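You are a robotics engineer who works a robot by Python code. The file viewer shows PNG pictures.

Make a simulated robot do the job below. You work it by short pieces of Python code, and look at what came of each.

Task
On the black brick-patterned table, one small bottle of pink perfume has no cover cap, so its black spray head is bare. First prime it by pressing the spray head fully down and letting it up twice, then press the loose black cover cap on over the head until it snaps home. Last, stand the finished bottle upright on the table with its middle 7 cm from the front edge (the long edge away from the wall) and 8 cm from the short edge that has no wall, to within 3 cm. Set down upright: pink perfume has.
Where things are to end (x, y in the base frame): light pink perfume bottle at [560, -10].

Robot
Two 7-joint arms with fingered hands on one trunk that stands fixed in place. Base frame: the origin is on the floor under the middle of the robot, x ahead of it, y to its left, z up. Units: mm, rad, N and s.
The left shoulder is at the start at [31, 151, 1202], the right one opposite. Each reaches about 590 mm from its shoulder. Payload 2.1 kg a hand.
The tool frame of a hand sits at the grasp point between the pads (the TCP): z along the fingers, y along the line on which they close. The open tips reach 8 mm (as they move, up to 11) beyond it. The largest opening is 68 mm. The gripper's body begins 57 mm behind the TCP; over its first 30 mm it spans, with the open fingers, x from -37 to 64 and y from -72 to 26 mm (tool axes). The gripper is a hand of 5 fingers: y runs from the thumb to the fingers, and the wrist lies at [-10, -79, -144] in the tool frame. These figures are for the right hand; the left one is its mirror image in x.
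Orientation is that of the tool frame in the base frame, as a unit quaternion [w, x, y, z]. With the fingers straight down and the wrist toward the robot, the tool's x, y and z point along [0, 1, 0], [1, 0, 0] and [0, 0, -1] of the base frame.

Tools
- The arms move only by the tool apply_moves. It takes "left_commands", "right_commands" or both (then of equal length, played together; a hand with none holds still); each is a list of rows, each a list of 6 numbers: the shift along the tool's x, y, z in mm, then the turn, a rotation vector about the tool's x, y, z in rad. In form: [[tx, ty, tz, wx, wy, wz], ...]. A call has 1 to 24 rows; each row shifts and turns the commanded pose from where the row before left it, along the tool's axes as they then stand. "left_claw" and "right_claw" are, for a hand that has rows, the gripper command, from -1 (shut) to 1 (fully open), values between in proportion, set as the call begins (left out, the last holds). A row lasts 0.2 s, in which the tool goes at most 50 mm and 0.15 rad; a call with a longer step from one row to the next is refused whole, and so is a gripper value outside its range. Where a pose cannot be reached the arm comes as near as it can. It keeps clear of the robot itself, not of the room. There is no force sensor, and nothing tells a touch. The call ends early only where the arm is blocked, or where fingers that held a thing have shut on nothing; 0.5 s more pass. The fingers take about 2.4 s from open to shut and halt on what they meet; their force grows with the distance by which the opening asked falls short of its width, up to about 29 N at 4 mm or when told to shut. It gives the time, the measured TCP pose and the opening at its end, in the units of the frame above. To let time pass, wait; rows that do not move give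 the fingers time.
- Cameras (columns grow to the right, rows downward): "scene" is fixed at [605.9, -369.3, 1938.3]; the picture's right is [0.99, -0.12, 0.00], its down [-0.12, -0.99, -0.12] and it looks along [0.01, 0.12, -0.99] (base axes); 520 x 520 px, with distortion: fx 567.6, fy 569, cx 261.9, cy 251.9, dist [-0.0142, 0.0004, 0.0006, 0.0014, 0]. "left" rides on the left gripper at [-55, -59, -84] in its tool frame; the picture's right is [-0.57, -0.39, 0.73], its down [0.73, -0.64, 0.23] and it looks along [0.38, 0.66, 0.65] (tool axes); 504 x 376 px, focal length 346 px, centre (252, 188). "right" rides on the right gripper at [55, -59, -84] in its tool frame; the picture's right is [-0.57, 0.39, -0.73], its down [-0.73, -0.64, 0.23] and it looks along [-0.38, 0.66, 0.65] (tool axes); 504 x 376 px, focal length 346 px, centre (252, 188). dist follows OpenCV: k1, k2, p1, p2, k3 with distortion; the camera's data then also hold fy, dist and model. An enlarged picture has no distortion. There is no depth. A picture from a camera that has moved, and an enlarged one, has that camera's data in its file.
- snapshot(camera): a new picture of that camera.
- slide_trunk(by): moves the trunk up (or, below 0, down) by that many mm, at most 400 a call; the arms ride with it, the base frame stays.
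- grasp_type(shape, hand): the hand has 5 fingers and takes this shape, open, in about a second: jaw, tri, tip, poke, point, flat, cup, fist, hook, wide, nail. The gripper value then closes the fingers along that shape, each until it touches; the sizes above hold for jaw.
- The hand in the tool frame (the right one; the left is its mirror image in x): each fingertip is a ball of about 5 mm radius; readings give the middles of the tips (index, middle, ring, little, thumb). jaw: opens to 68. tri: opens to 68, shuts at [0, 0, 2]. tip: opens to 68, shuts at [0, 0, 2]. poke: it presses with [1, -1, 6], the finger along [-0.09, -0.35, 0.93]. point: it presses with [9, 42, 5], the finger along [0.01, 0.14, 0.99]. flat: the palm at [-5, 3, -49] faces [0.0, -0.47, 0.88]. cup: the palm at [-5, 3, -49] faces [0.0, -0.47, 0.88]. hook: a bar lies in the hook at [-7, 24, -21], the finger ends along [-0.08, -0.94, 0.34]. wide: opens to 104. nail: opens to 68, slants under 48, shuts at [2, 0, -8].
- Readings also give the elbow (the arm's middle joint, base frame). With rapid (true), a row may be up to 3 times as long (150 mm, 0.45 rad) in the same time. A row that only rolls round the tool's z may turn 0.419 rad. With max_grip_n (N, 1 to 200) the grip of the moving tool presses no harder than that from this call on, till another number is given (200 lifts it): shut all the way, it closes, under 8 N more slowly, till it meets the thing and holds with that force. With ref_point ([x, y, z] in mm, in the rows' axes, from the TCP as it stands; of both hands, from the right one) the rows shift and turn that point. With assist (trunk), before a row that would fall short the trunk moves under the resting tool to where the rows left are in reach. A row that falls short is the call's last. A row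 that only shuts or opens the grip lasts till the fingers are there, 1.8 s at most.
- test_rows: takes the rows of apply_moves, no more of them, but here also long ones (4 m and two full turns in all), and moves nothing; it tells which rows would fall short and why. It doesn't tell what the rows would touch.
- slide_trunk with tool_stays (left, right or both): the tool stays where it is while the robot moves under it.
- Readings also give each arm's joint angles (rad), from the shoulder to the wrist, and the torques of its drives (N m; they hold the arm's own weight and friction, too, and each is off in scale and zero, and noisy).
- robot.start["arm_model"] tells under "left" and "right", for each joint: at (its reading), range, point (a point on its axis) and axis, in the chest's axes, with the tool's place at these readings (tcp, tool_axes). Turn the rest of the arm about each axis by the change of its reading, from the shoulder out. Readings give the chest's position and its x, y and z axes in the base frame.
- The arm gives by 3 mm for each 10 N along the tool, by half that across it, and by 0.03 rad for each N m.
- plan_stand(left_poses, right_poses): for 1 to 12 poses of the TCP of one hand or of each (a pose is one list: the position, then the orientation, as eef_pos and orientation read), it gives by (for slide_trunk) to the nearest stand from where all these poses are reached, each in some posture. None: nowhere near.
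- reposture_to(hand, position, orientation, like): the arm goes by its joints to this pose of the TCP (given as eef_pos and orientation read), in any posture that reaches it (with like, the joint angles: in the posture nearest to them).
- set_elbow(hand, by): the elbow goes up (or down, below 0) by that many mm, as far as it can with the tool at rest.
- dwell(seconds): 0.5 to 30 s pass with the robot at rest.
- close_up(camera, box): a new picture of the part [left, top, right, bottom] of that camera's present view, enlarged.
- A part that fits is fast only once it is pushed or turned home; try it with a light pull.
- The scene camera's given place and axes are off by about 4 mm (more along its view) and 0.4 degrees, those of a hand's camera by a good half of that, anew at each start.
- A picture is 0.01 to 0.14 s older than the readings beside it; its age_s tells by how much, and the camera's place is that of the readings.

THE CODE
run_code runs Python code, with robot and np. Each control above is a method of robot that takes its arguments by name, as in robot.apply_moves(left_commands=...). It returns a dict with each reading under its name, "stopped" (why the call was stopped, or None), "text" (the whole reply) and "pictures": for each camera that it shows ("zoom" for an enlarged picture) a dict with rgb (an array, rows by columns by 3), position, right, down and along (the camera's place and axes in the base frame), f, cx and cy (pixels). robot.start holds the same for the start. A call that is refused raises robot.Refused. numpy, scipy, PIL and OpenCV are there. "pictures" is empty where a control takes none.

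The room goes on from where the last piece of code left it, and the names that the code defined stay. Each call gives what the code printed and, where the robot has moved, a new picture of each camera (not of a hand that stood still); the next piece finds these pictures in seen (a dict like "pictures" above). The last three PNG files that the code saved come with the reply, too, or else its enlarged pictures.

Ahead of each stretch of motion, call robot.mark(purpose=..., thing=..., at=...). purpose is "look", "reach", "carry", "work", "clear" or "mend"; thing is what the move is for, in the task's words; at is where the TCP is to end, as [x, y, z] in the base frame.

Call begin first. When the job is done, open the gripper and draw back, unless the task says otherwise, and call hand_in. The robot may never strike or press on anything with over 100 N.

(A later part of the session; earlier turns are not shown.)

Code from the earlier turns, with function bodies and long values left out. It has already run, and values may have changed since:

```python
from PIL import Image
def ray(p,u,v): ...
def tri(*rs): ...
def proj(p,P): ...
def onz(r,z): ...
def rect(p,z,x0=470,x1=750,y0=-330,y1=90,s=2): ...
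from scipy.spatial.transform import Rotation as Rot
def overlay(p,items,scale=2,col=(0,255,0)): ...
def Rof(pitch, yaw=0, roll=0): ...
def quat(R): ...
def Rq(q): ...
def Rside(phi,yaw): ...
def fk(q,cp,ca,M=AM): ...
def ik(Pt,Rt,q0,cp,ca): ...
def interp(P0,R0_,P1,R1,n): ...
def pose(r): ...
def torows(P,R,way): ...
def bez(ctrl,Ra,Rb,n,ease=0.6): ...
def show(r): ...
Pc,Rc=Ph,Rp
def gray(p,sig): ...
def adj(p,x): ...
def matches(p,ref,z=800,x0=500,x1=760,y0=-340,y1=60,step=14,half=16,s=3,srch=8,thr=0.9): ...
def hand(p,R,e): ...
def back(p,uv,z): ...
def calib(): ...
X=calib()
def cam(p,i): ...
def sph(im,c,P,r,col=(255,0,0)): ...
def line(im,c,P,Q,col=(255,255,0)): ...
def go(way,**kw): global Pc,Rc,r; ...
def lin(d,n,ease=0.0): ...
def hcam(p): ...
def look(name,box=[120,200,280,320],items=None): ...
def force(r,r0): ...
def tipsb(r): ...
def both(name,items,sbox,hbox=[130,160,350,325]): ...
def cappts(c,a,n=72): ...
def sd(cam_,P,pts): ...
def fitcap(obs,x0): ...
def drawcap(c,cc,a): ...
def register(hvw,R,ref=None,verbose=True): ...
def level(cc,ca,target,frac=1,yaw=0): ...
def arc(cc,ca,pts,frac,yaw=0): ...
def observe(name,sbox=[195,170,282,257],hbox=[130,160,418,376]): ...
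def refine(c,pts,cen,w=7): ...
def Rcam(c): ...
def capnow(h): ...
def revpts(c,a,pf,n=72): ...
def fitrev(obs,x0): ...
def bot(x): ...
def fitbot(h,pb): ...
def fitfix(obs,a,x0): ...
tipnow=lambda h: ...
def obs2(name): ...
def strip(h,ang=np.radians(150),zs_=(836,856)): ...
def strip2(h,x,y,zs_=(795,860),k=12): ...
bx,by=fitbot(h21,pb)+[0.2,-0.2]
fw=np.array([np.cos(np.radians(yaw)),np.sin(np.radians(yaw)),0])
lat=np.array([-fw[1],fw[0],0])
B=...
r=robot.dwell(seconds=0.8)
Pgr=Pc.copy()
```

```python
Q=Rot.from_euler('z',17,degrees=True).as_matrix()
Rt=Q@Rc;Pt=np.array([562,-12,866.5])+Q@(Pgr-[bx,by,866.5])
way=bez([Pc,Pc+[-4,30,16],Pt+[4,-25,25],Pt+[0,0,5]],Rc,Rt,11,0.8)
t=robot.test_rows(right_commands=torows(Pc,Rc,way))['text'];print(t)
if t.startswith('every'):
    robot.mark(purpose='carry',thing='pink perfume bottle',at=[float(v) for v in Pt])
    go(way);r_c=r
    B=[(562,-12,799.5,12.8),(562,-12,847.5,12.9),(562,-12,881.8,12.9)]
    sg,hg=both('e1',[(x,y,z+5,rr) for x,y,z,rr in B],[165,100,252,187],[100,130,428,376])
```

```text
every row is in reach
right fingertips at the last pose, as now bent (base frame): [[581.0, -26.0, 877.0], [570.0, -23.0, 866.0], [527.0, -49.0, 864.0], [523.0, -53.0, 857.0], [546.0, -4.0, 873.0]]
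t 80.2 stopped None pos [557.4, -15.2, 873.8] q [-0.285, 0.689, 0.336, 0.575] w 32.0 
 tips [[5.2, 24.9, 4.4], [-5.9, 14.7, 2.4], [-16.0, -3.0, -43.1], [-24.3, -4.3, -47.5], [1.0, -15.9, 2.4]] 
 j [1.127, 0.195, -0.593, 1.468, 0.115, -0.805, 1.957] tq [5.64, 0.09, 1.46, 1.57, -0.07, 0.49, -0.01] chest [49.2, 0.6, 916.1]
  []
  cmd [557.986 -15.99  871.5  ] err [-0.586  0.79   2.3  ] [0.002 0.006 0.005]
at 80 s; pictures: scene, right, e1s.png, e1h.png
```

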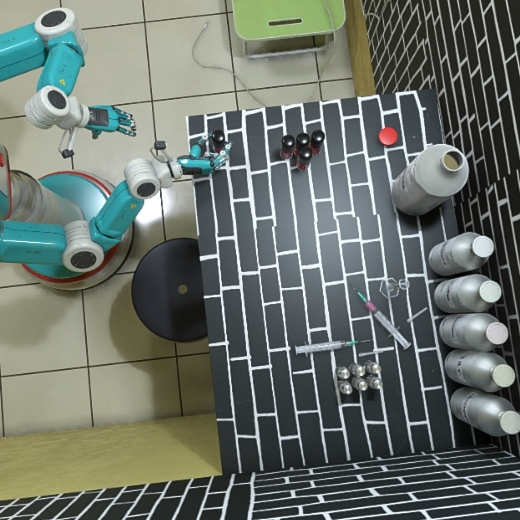

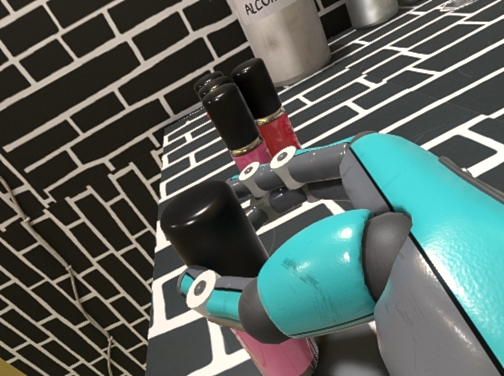

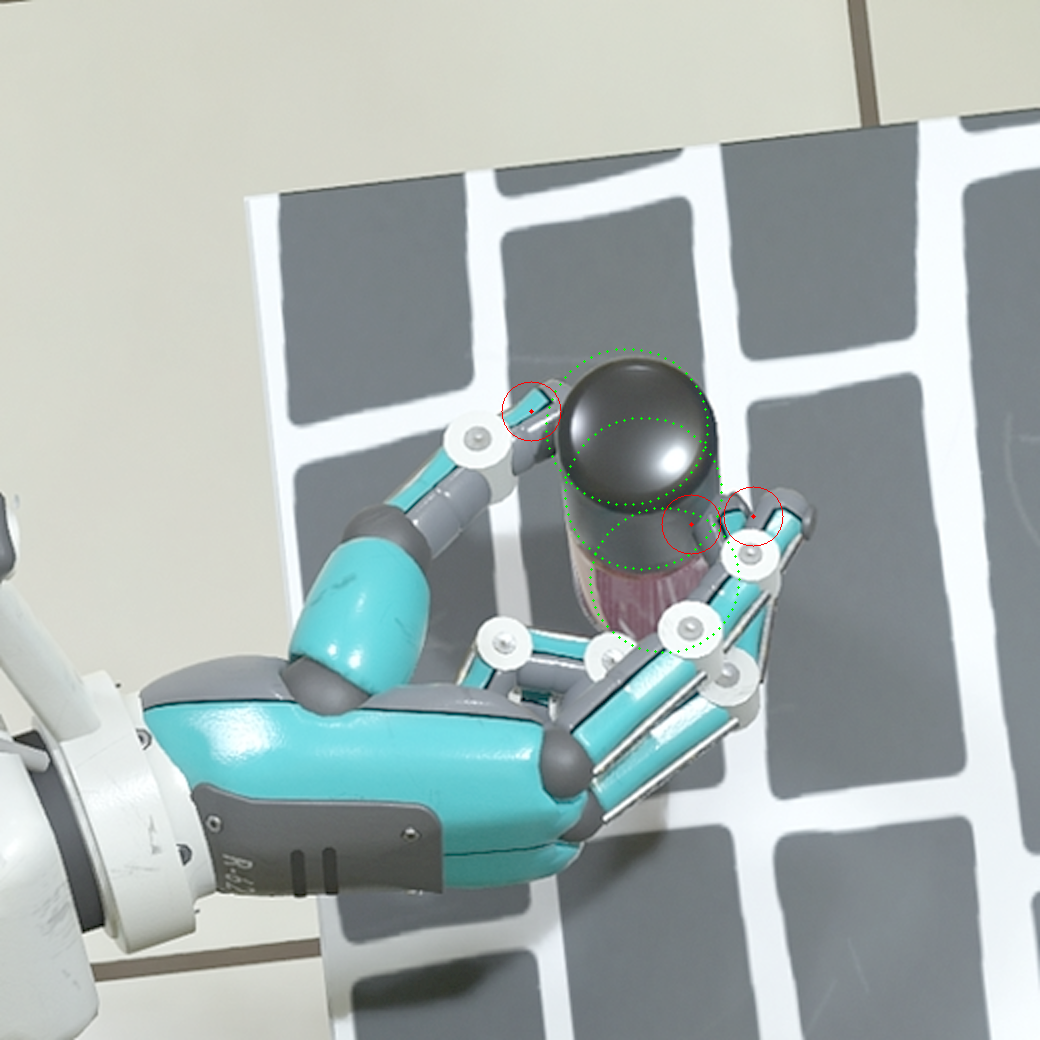

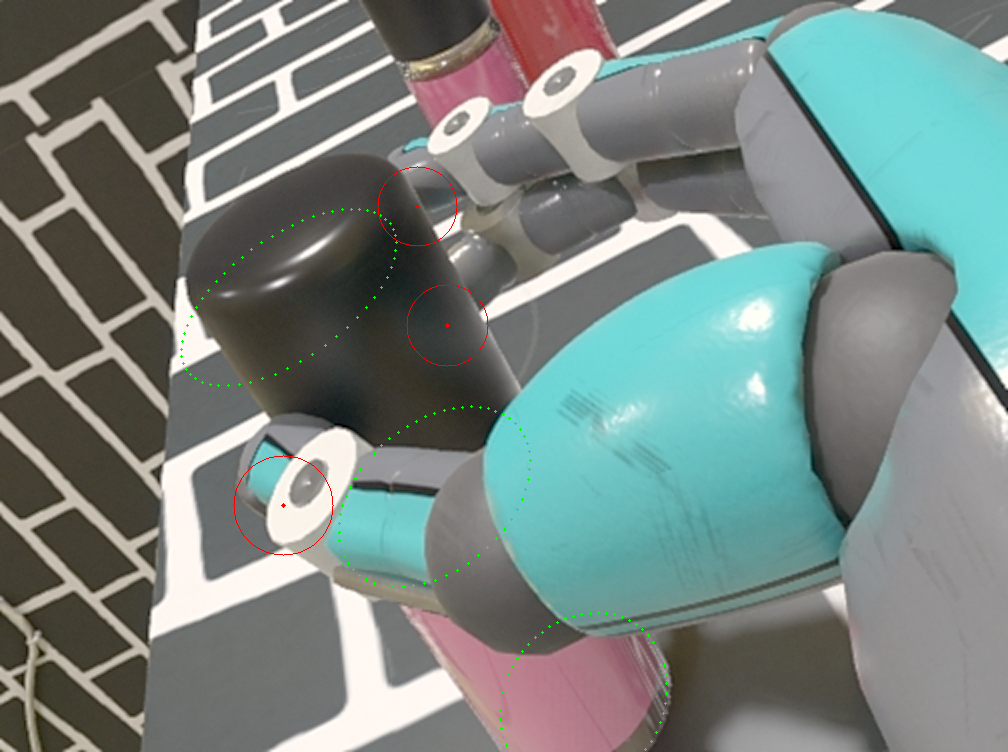

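```python
fw=Q@fw;lat=Q@lat
Rn=Rot.from_rotvec(-fw*np.radians(2.2)).as_matrix()@Rc
robot.mark(purpose='carry',thing='pink perfume bottle',at=[float(v) for v in Pc+[0,0,-6.3]])
go(bez([Pc,Pc+[0,0,-6.3]],Rc,Rn,5,0.4));print('F',force(r,r_c))
sg,hg=both('e2',B,[165,100,252,187],[100,130,428,376])
```

```text
t 81.7 stopped None pos [557.0, -15.9, 868.0] q [-0.27, 0.682, 0.348, 0.584] w 31.5 
 tips [[5.2, 24.9, 4.4], [-7.6, 14.5, 3.1], [-17.5, -2.6, -42.6], [-24.3, -4.3, -47.5], [1.9, -14.9, 2.1]] 
 j [1.101, 0.201, -0.595, 1.468, 0.075, -0.756, 1.951] tq [4.23, -0.39, 0.99, 0.61, -0.14, -0.09, -0.01] chest [49.5, -0.8, 917.7]
  []
  cmd [557.986 -15.99  865.2  ] err [-0.986  0.09   2.8  ] [ 0.001 -0.001  0.004]
F [-1.182  0.253  3.148]
at 82 s; pictures: scene, right, e2s.png, e2h.png
```

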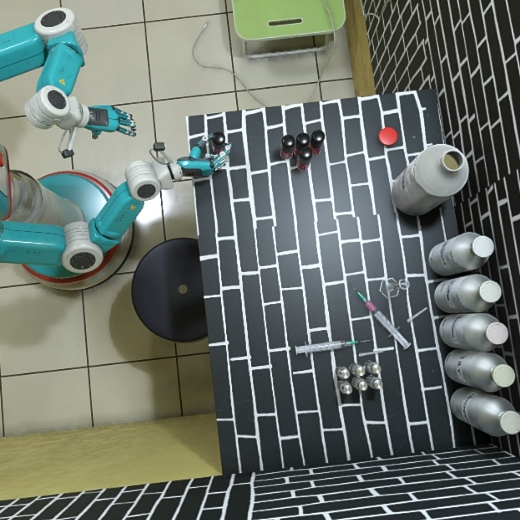

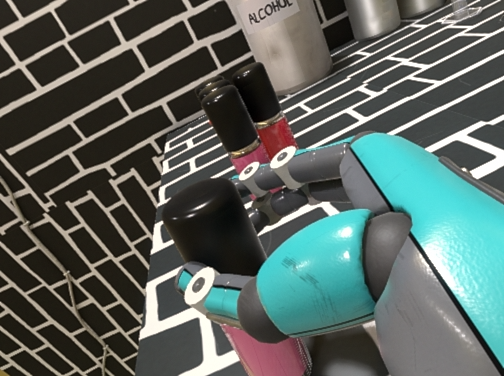

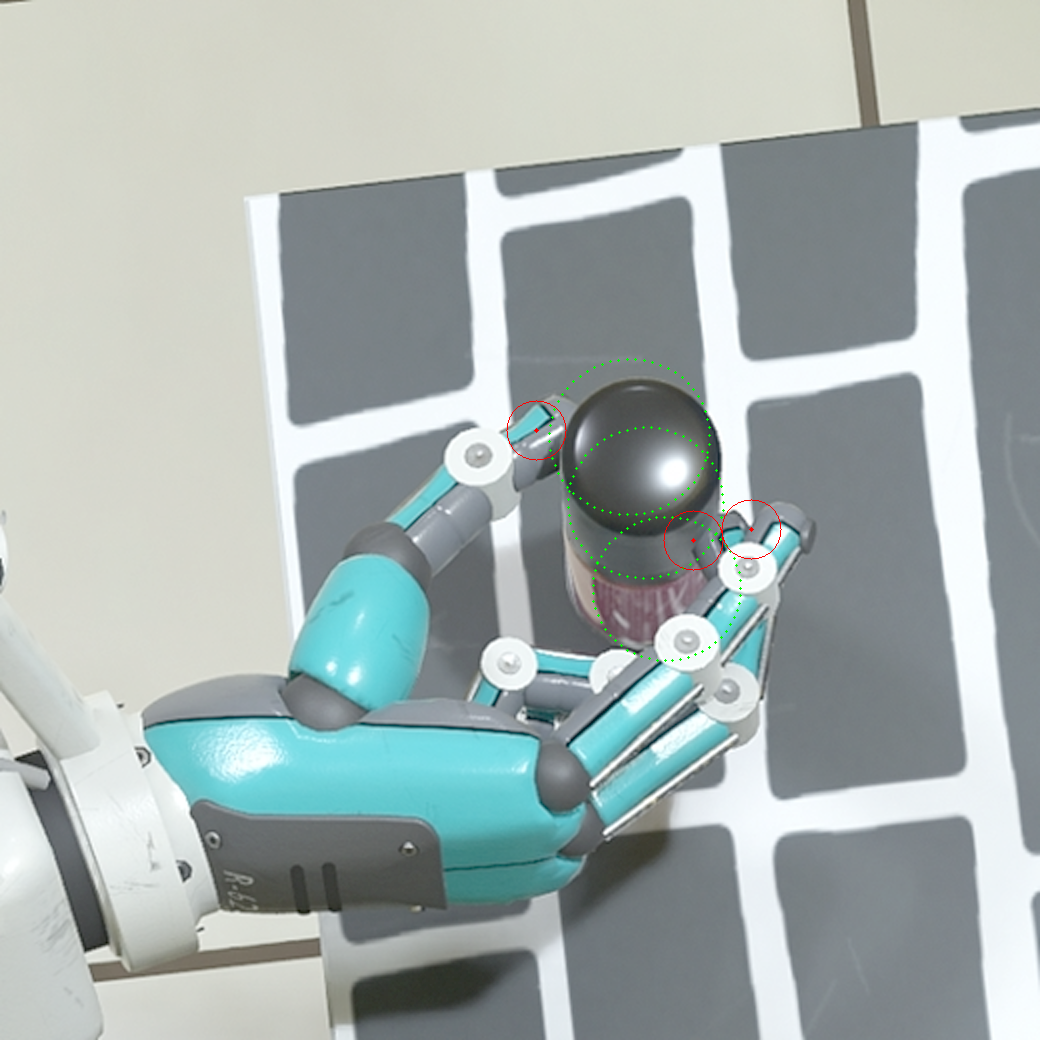

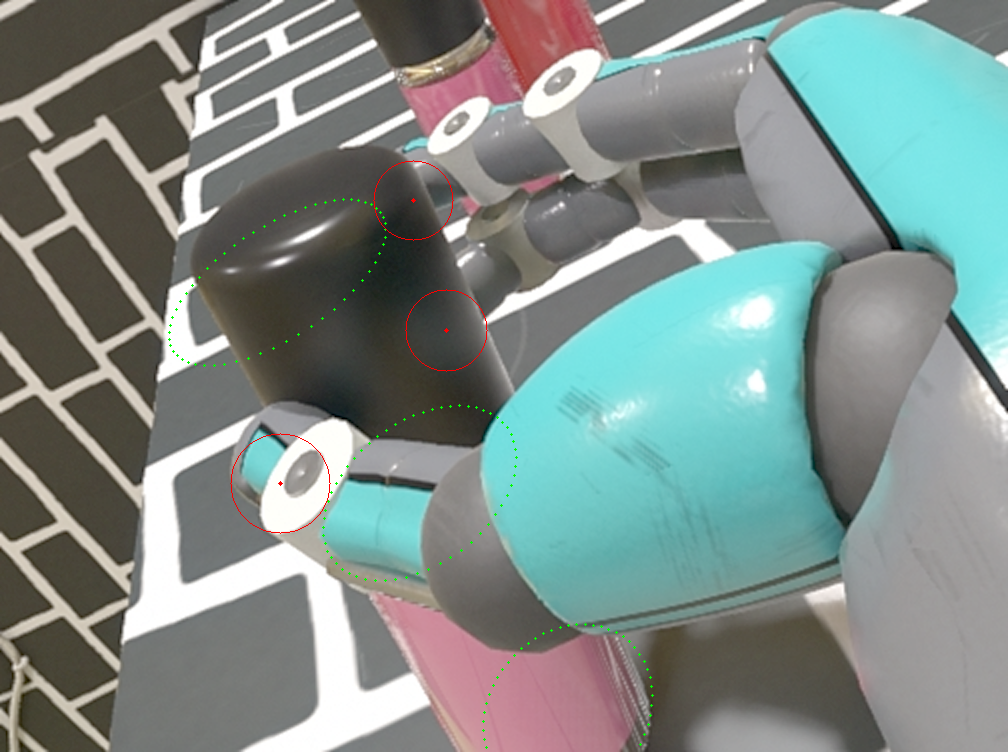

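```python
robot.mark(purpose='carry',thing='pink perfume bottle',at=[float(v) for v in Pc+[-5.2,5.2,0]])
go(lin([-5.2,5.2,0],3,0.4));print('F',force(r,r_c))
sg,hg=both('e3',B,[165,100,252,187],[100,130,428,376])
```

```text
t 82.7 stopped None pos [553.3, -11.5, 866.0] q [-0.27, 0.682, 0.348, 0.584] w 31.5 
 tips [[5.2, 24.9, 4.4], [-6.4, 14.8, 3.3], [-17.5, -2.6, -42.6], [-24.3, -4.3, -47.5], [-0.8, -15.8, 1.3]] 
 j [1.082, 0.187, -0.595, 1.499, 0.045, -0.778, 1.96] tq [3.2, -0.69, 0.63, 1.0, 0.1, -0.35, -0.01] chest [49.5, -0.8, 917.7]
  []
  cmd [552.786 -10.79  865.2  ] err [ 0.514 -0.71   0.8  ] [ 0.001 -0.001  0.004]
F [6.447 2.31  4.799]
at 83 s; pictures: scene, right, e3s.png, e3h.png
```

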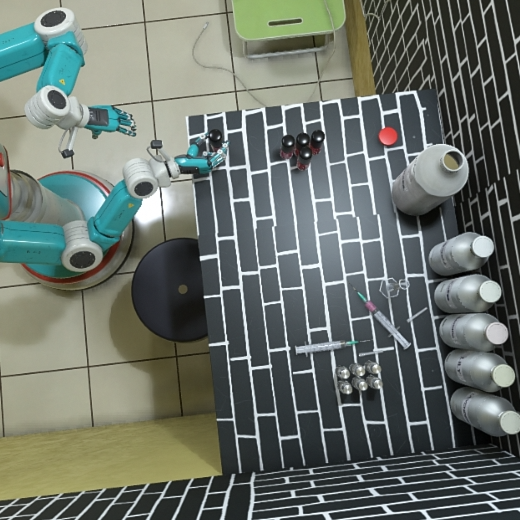

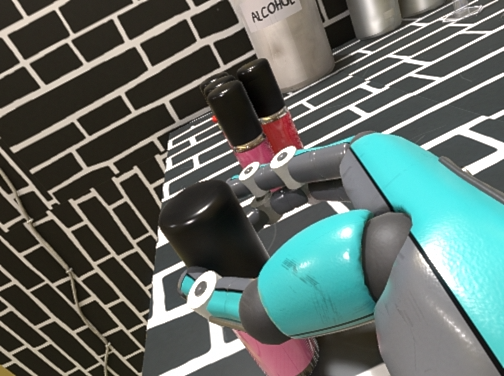

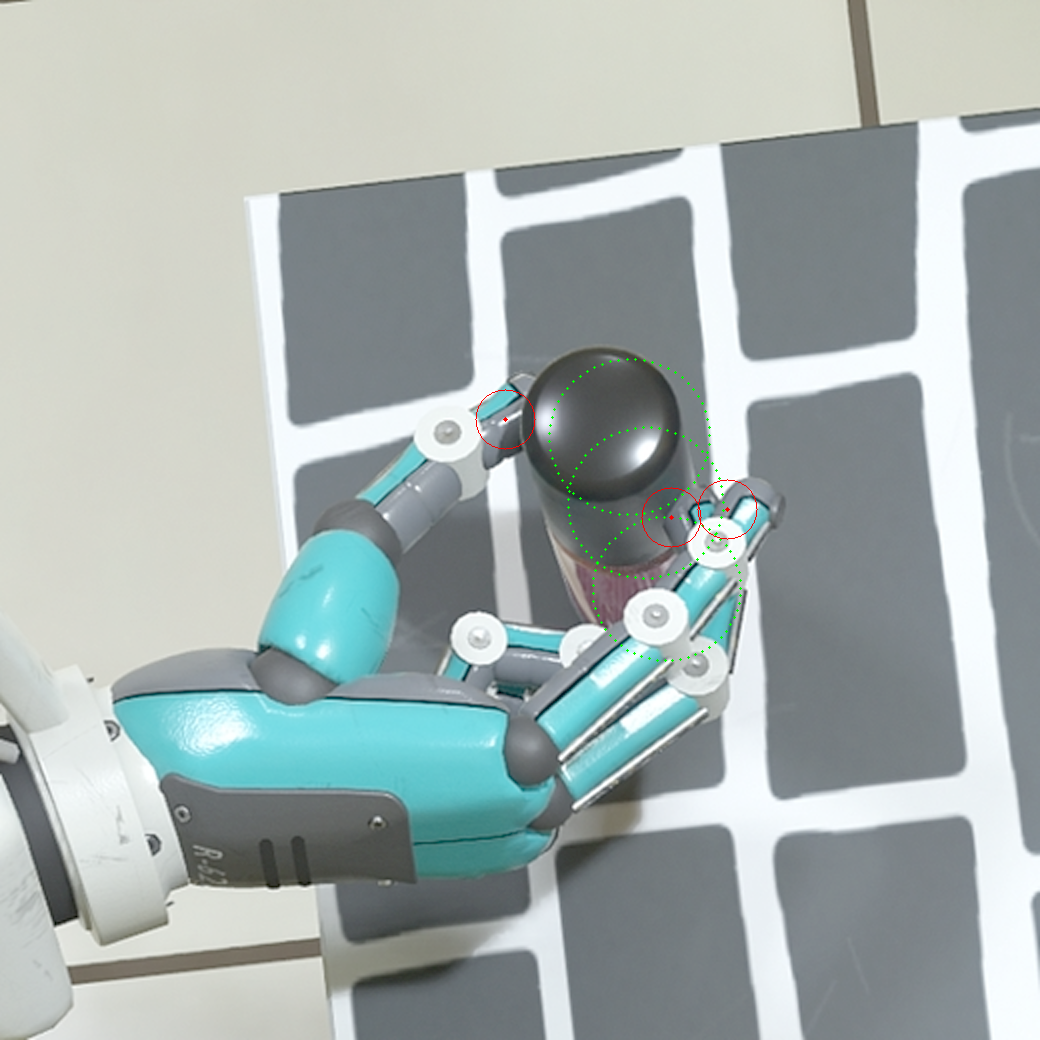

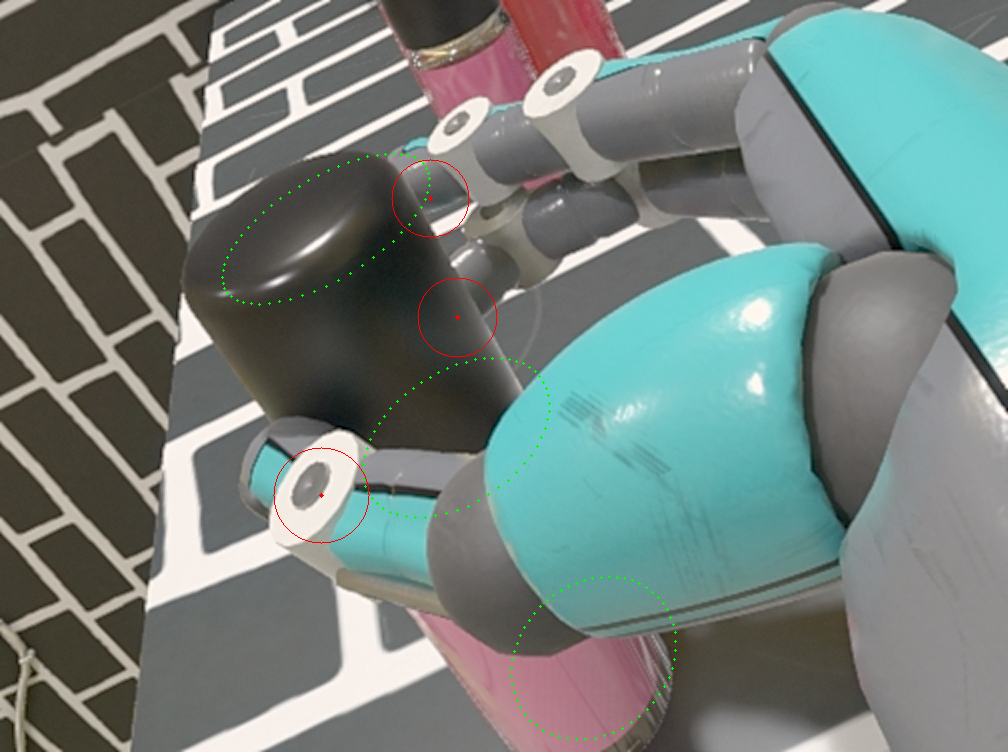

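```python
Pe=Pc-100*fw+[0,0,85]
robot.mark(purpose='clear',thing='pink perfume bottle',at=[float(v) for v in Pe])
way=[(Pc+[0,0,.5],Rc)]+[(Pc+[0,0,1],Rc)]*5+bez([Pc+[0,0,1],Pc-45*fw+[0,0,15],Pe],Rc,Rc,8,0.8)
t=robot.test_rows(right_commands=torows(Pc,Rc,way))['text'];print(t)
if t.startswith('every'):
    go(way,right_claw=1)
    sf=adj(robot.close_up(camera='scene',box=[165,100,252,187])['pictures']['zoom'],X[:6])
    hf=robot.snapshot(camera='right')['pictures']['right'];print(proj(hf,[557,-10,845]),proj(robot.snapshot(camera='left')['pictures']['left'],[557,-10,845]))
    Image.fromarray(overlay(sf,[(557.7,-9.7,z,rr) for _,_,z,rr in B])).save('f.png')
    print('corner',onz(ray(sf,247/2,198/2),799))
```

```text
every row is in reach
right fingertips at the last pose, as now bent (base frame): [[514.0, -100.0, 956.0], [504.0, -97.0, 945.0], [461.0, -123.0, 942.0], [457.0, -127.0, 936.0], [480.0, -78.0, 950.0]]
t 87.0 stopped None pos [490.3, -89.3, 951.1] q [-0.27, 0.682, 0.348, 0.584] w 64.4 
 tips [[6.0, 38.6, 1.7], [-5.9, 39.0, 2.2], [-16.2, -4.0, -37.2], [-24.4, -4.6, -41.0], [0.0, -38.9, 1.3]] 
 j [1.145, 0.525, -0.431, 1.97, 0.433, -1.15, 1.908] tq [4.8, 0.93, 1.64, 0.58, -0.06, 0.4, -0.04] chest [49.8, -1.3, 917.2]
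  []
  cmd [491.22  -89.591 950.2  ] err [-0.92   0.291  0.9  ] [ 0.001 -0.001  0.004]
[182.789 365.201] [170.647 -24.192]
corner [497.056  66.359 799.   ]
at 87 s; pictures: scene, right, f.png
```

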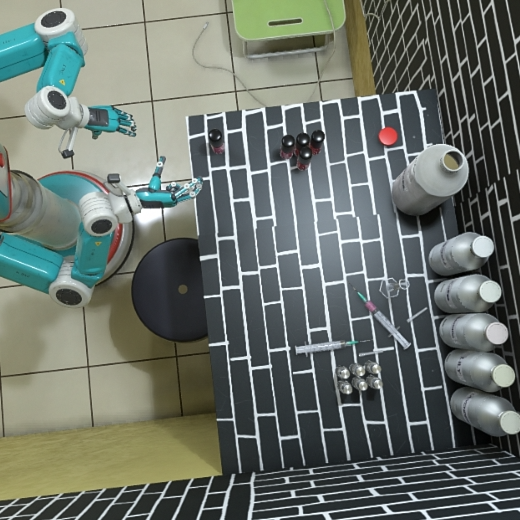

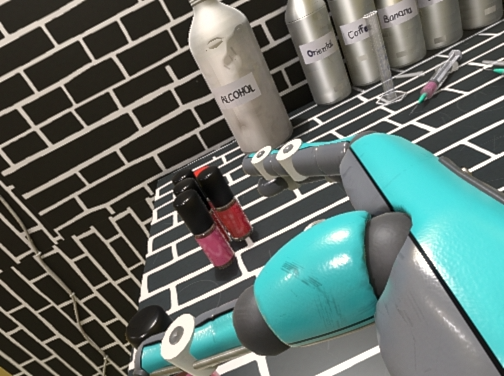

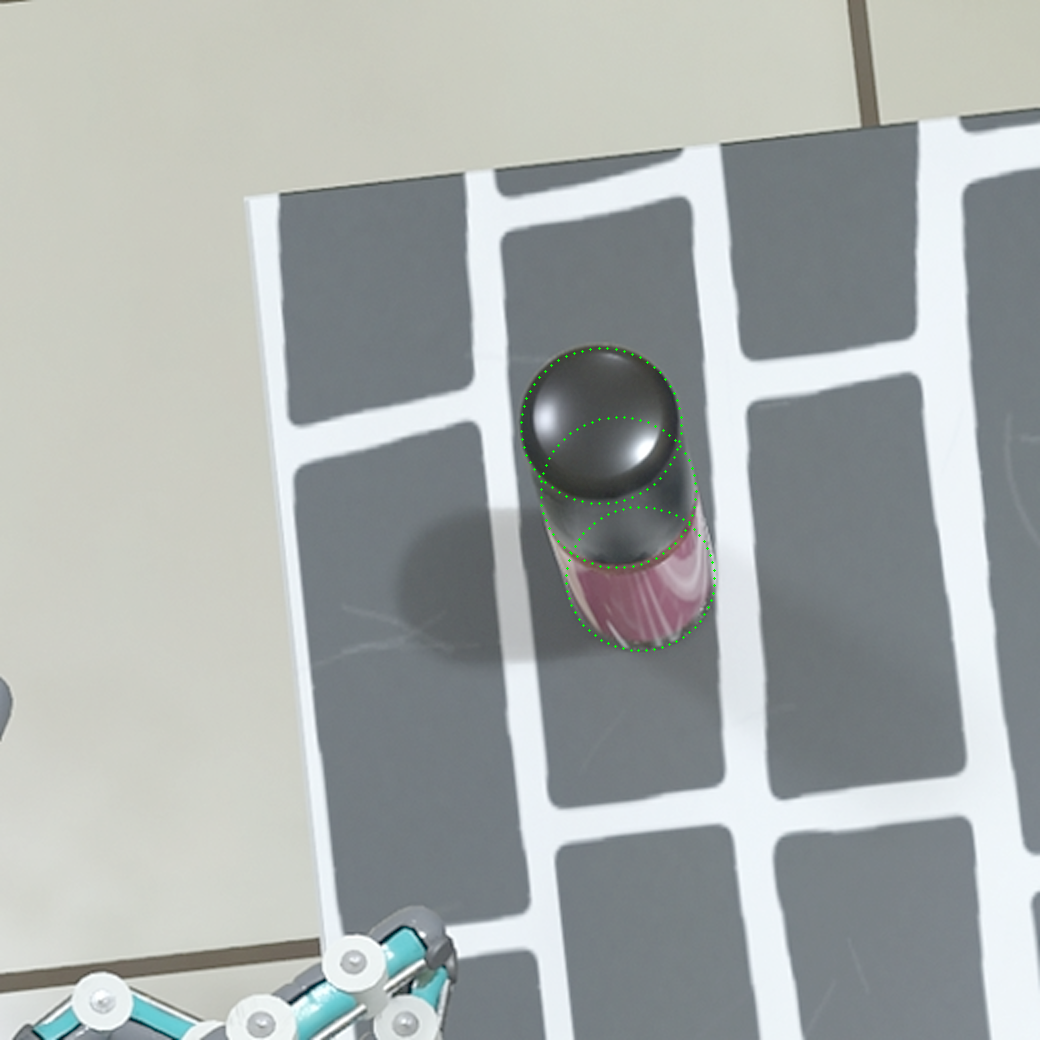

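Request:
hand_in()

```text
Handed in.
```

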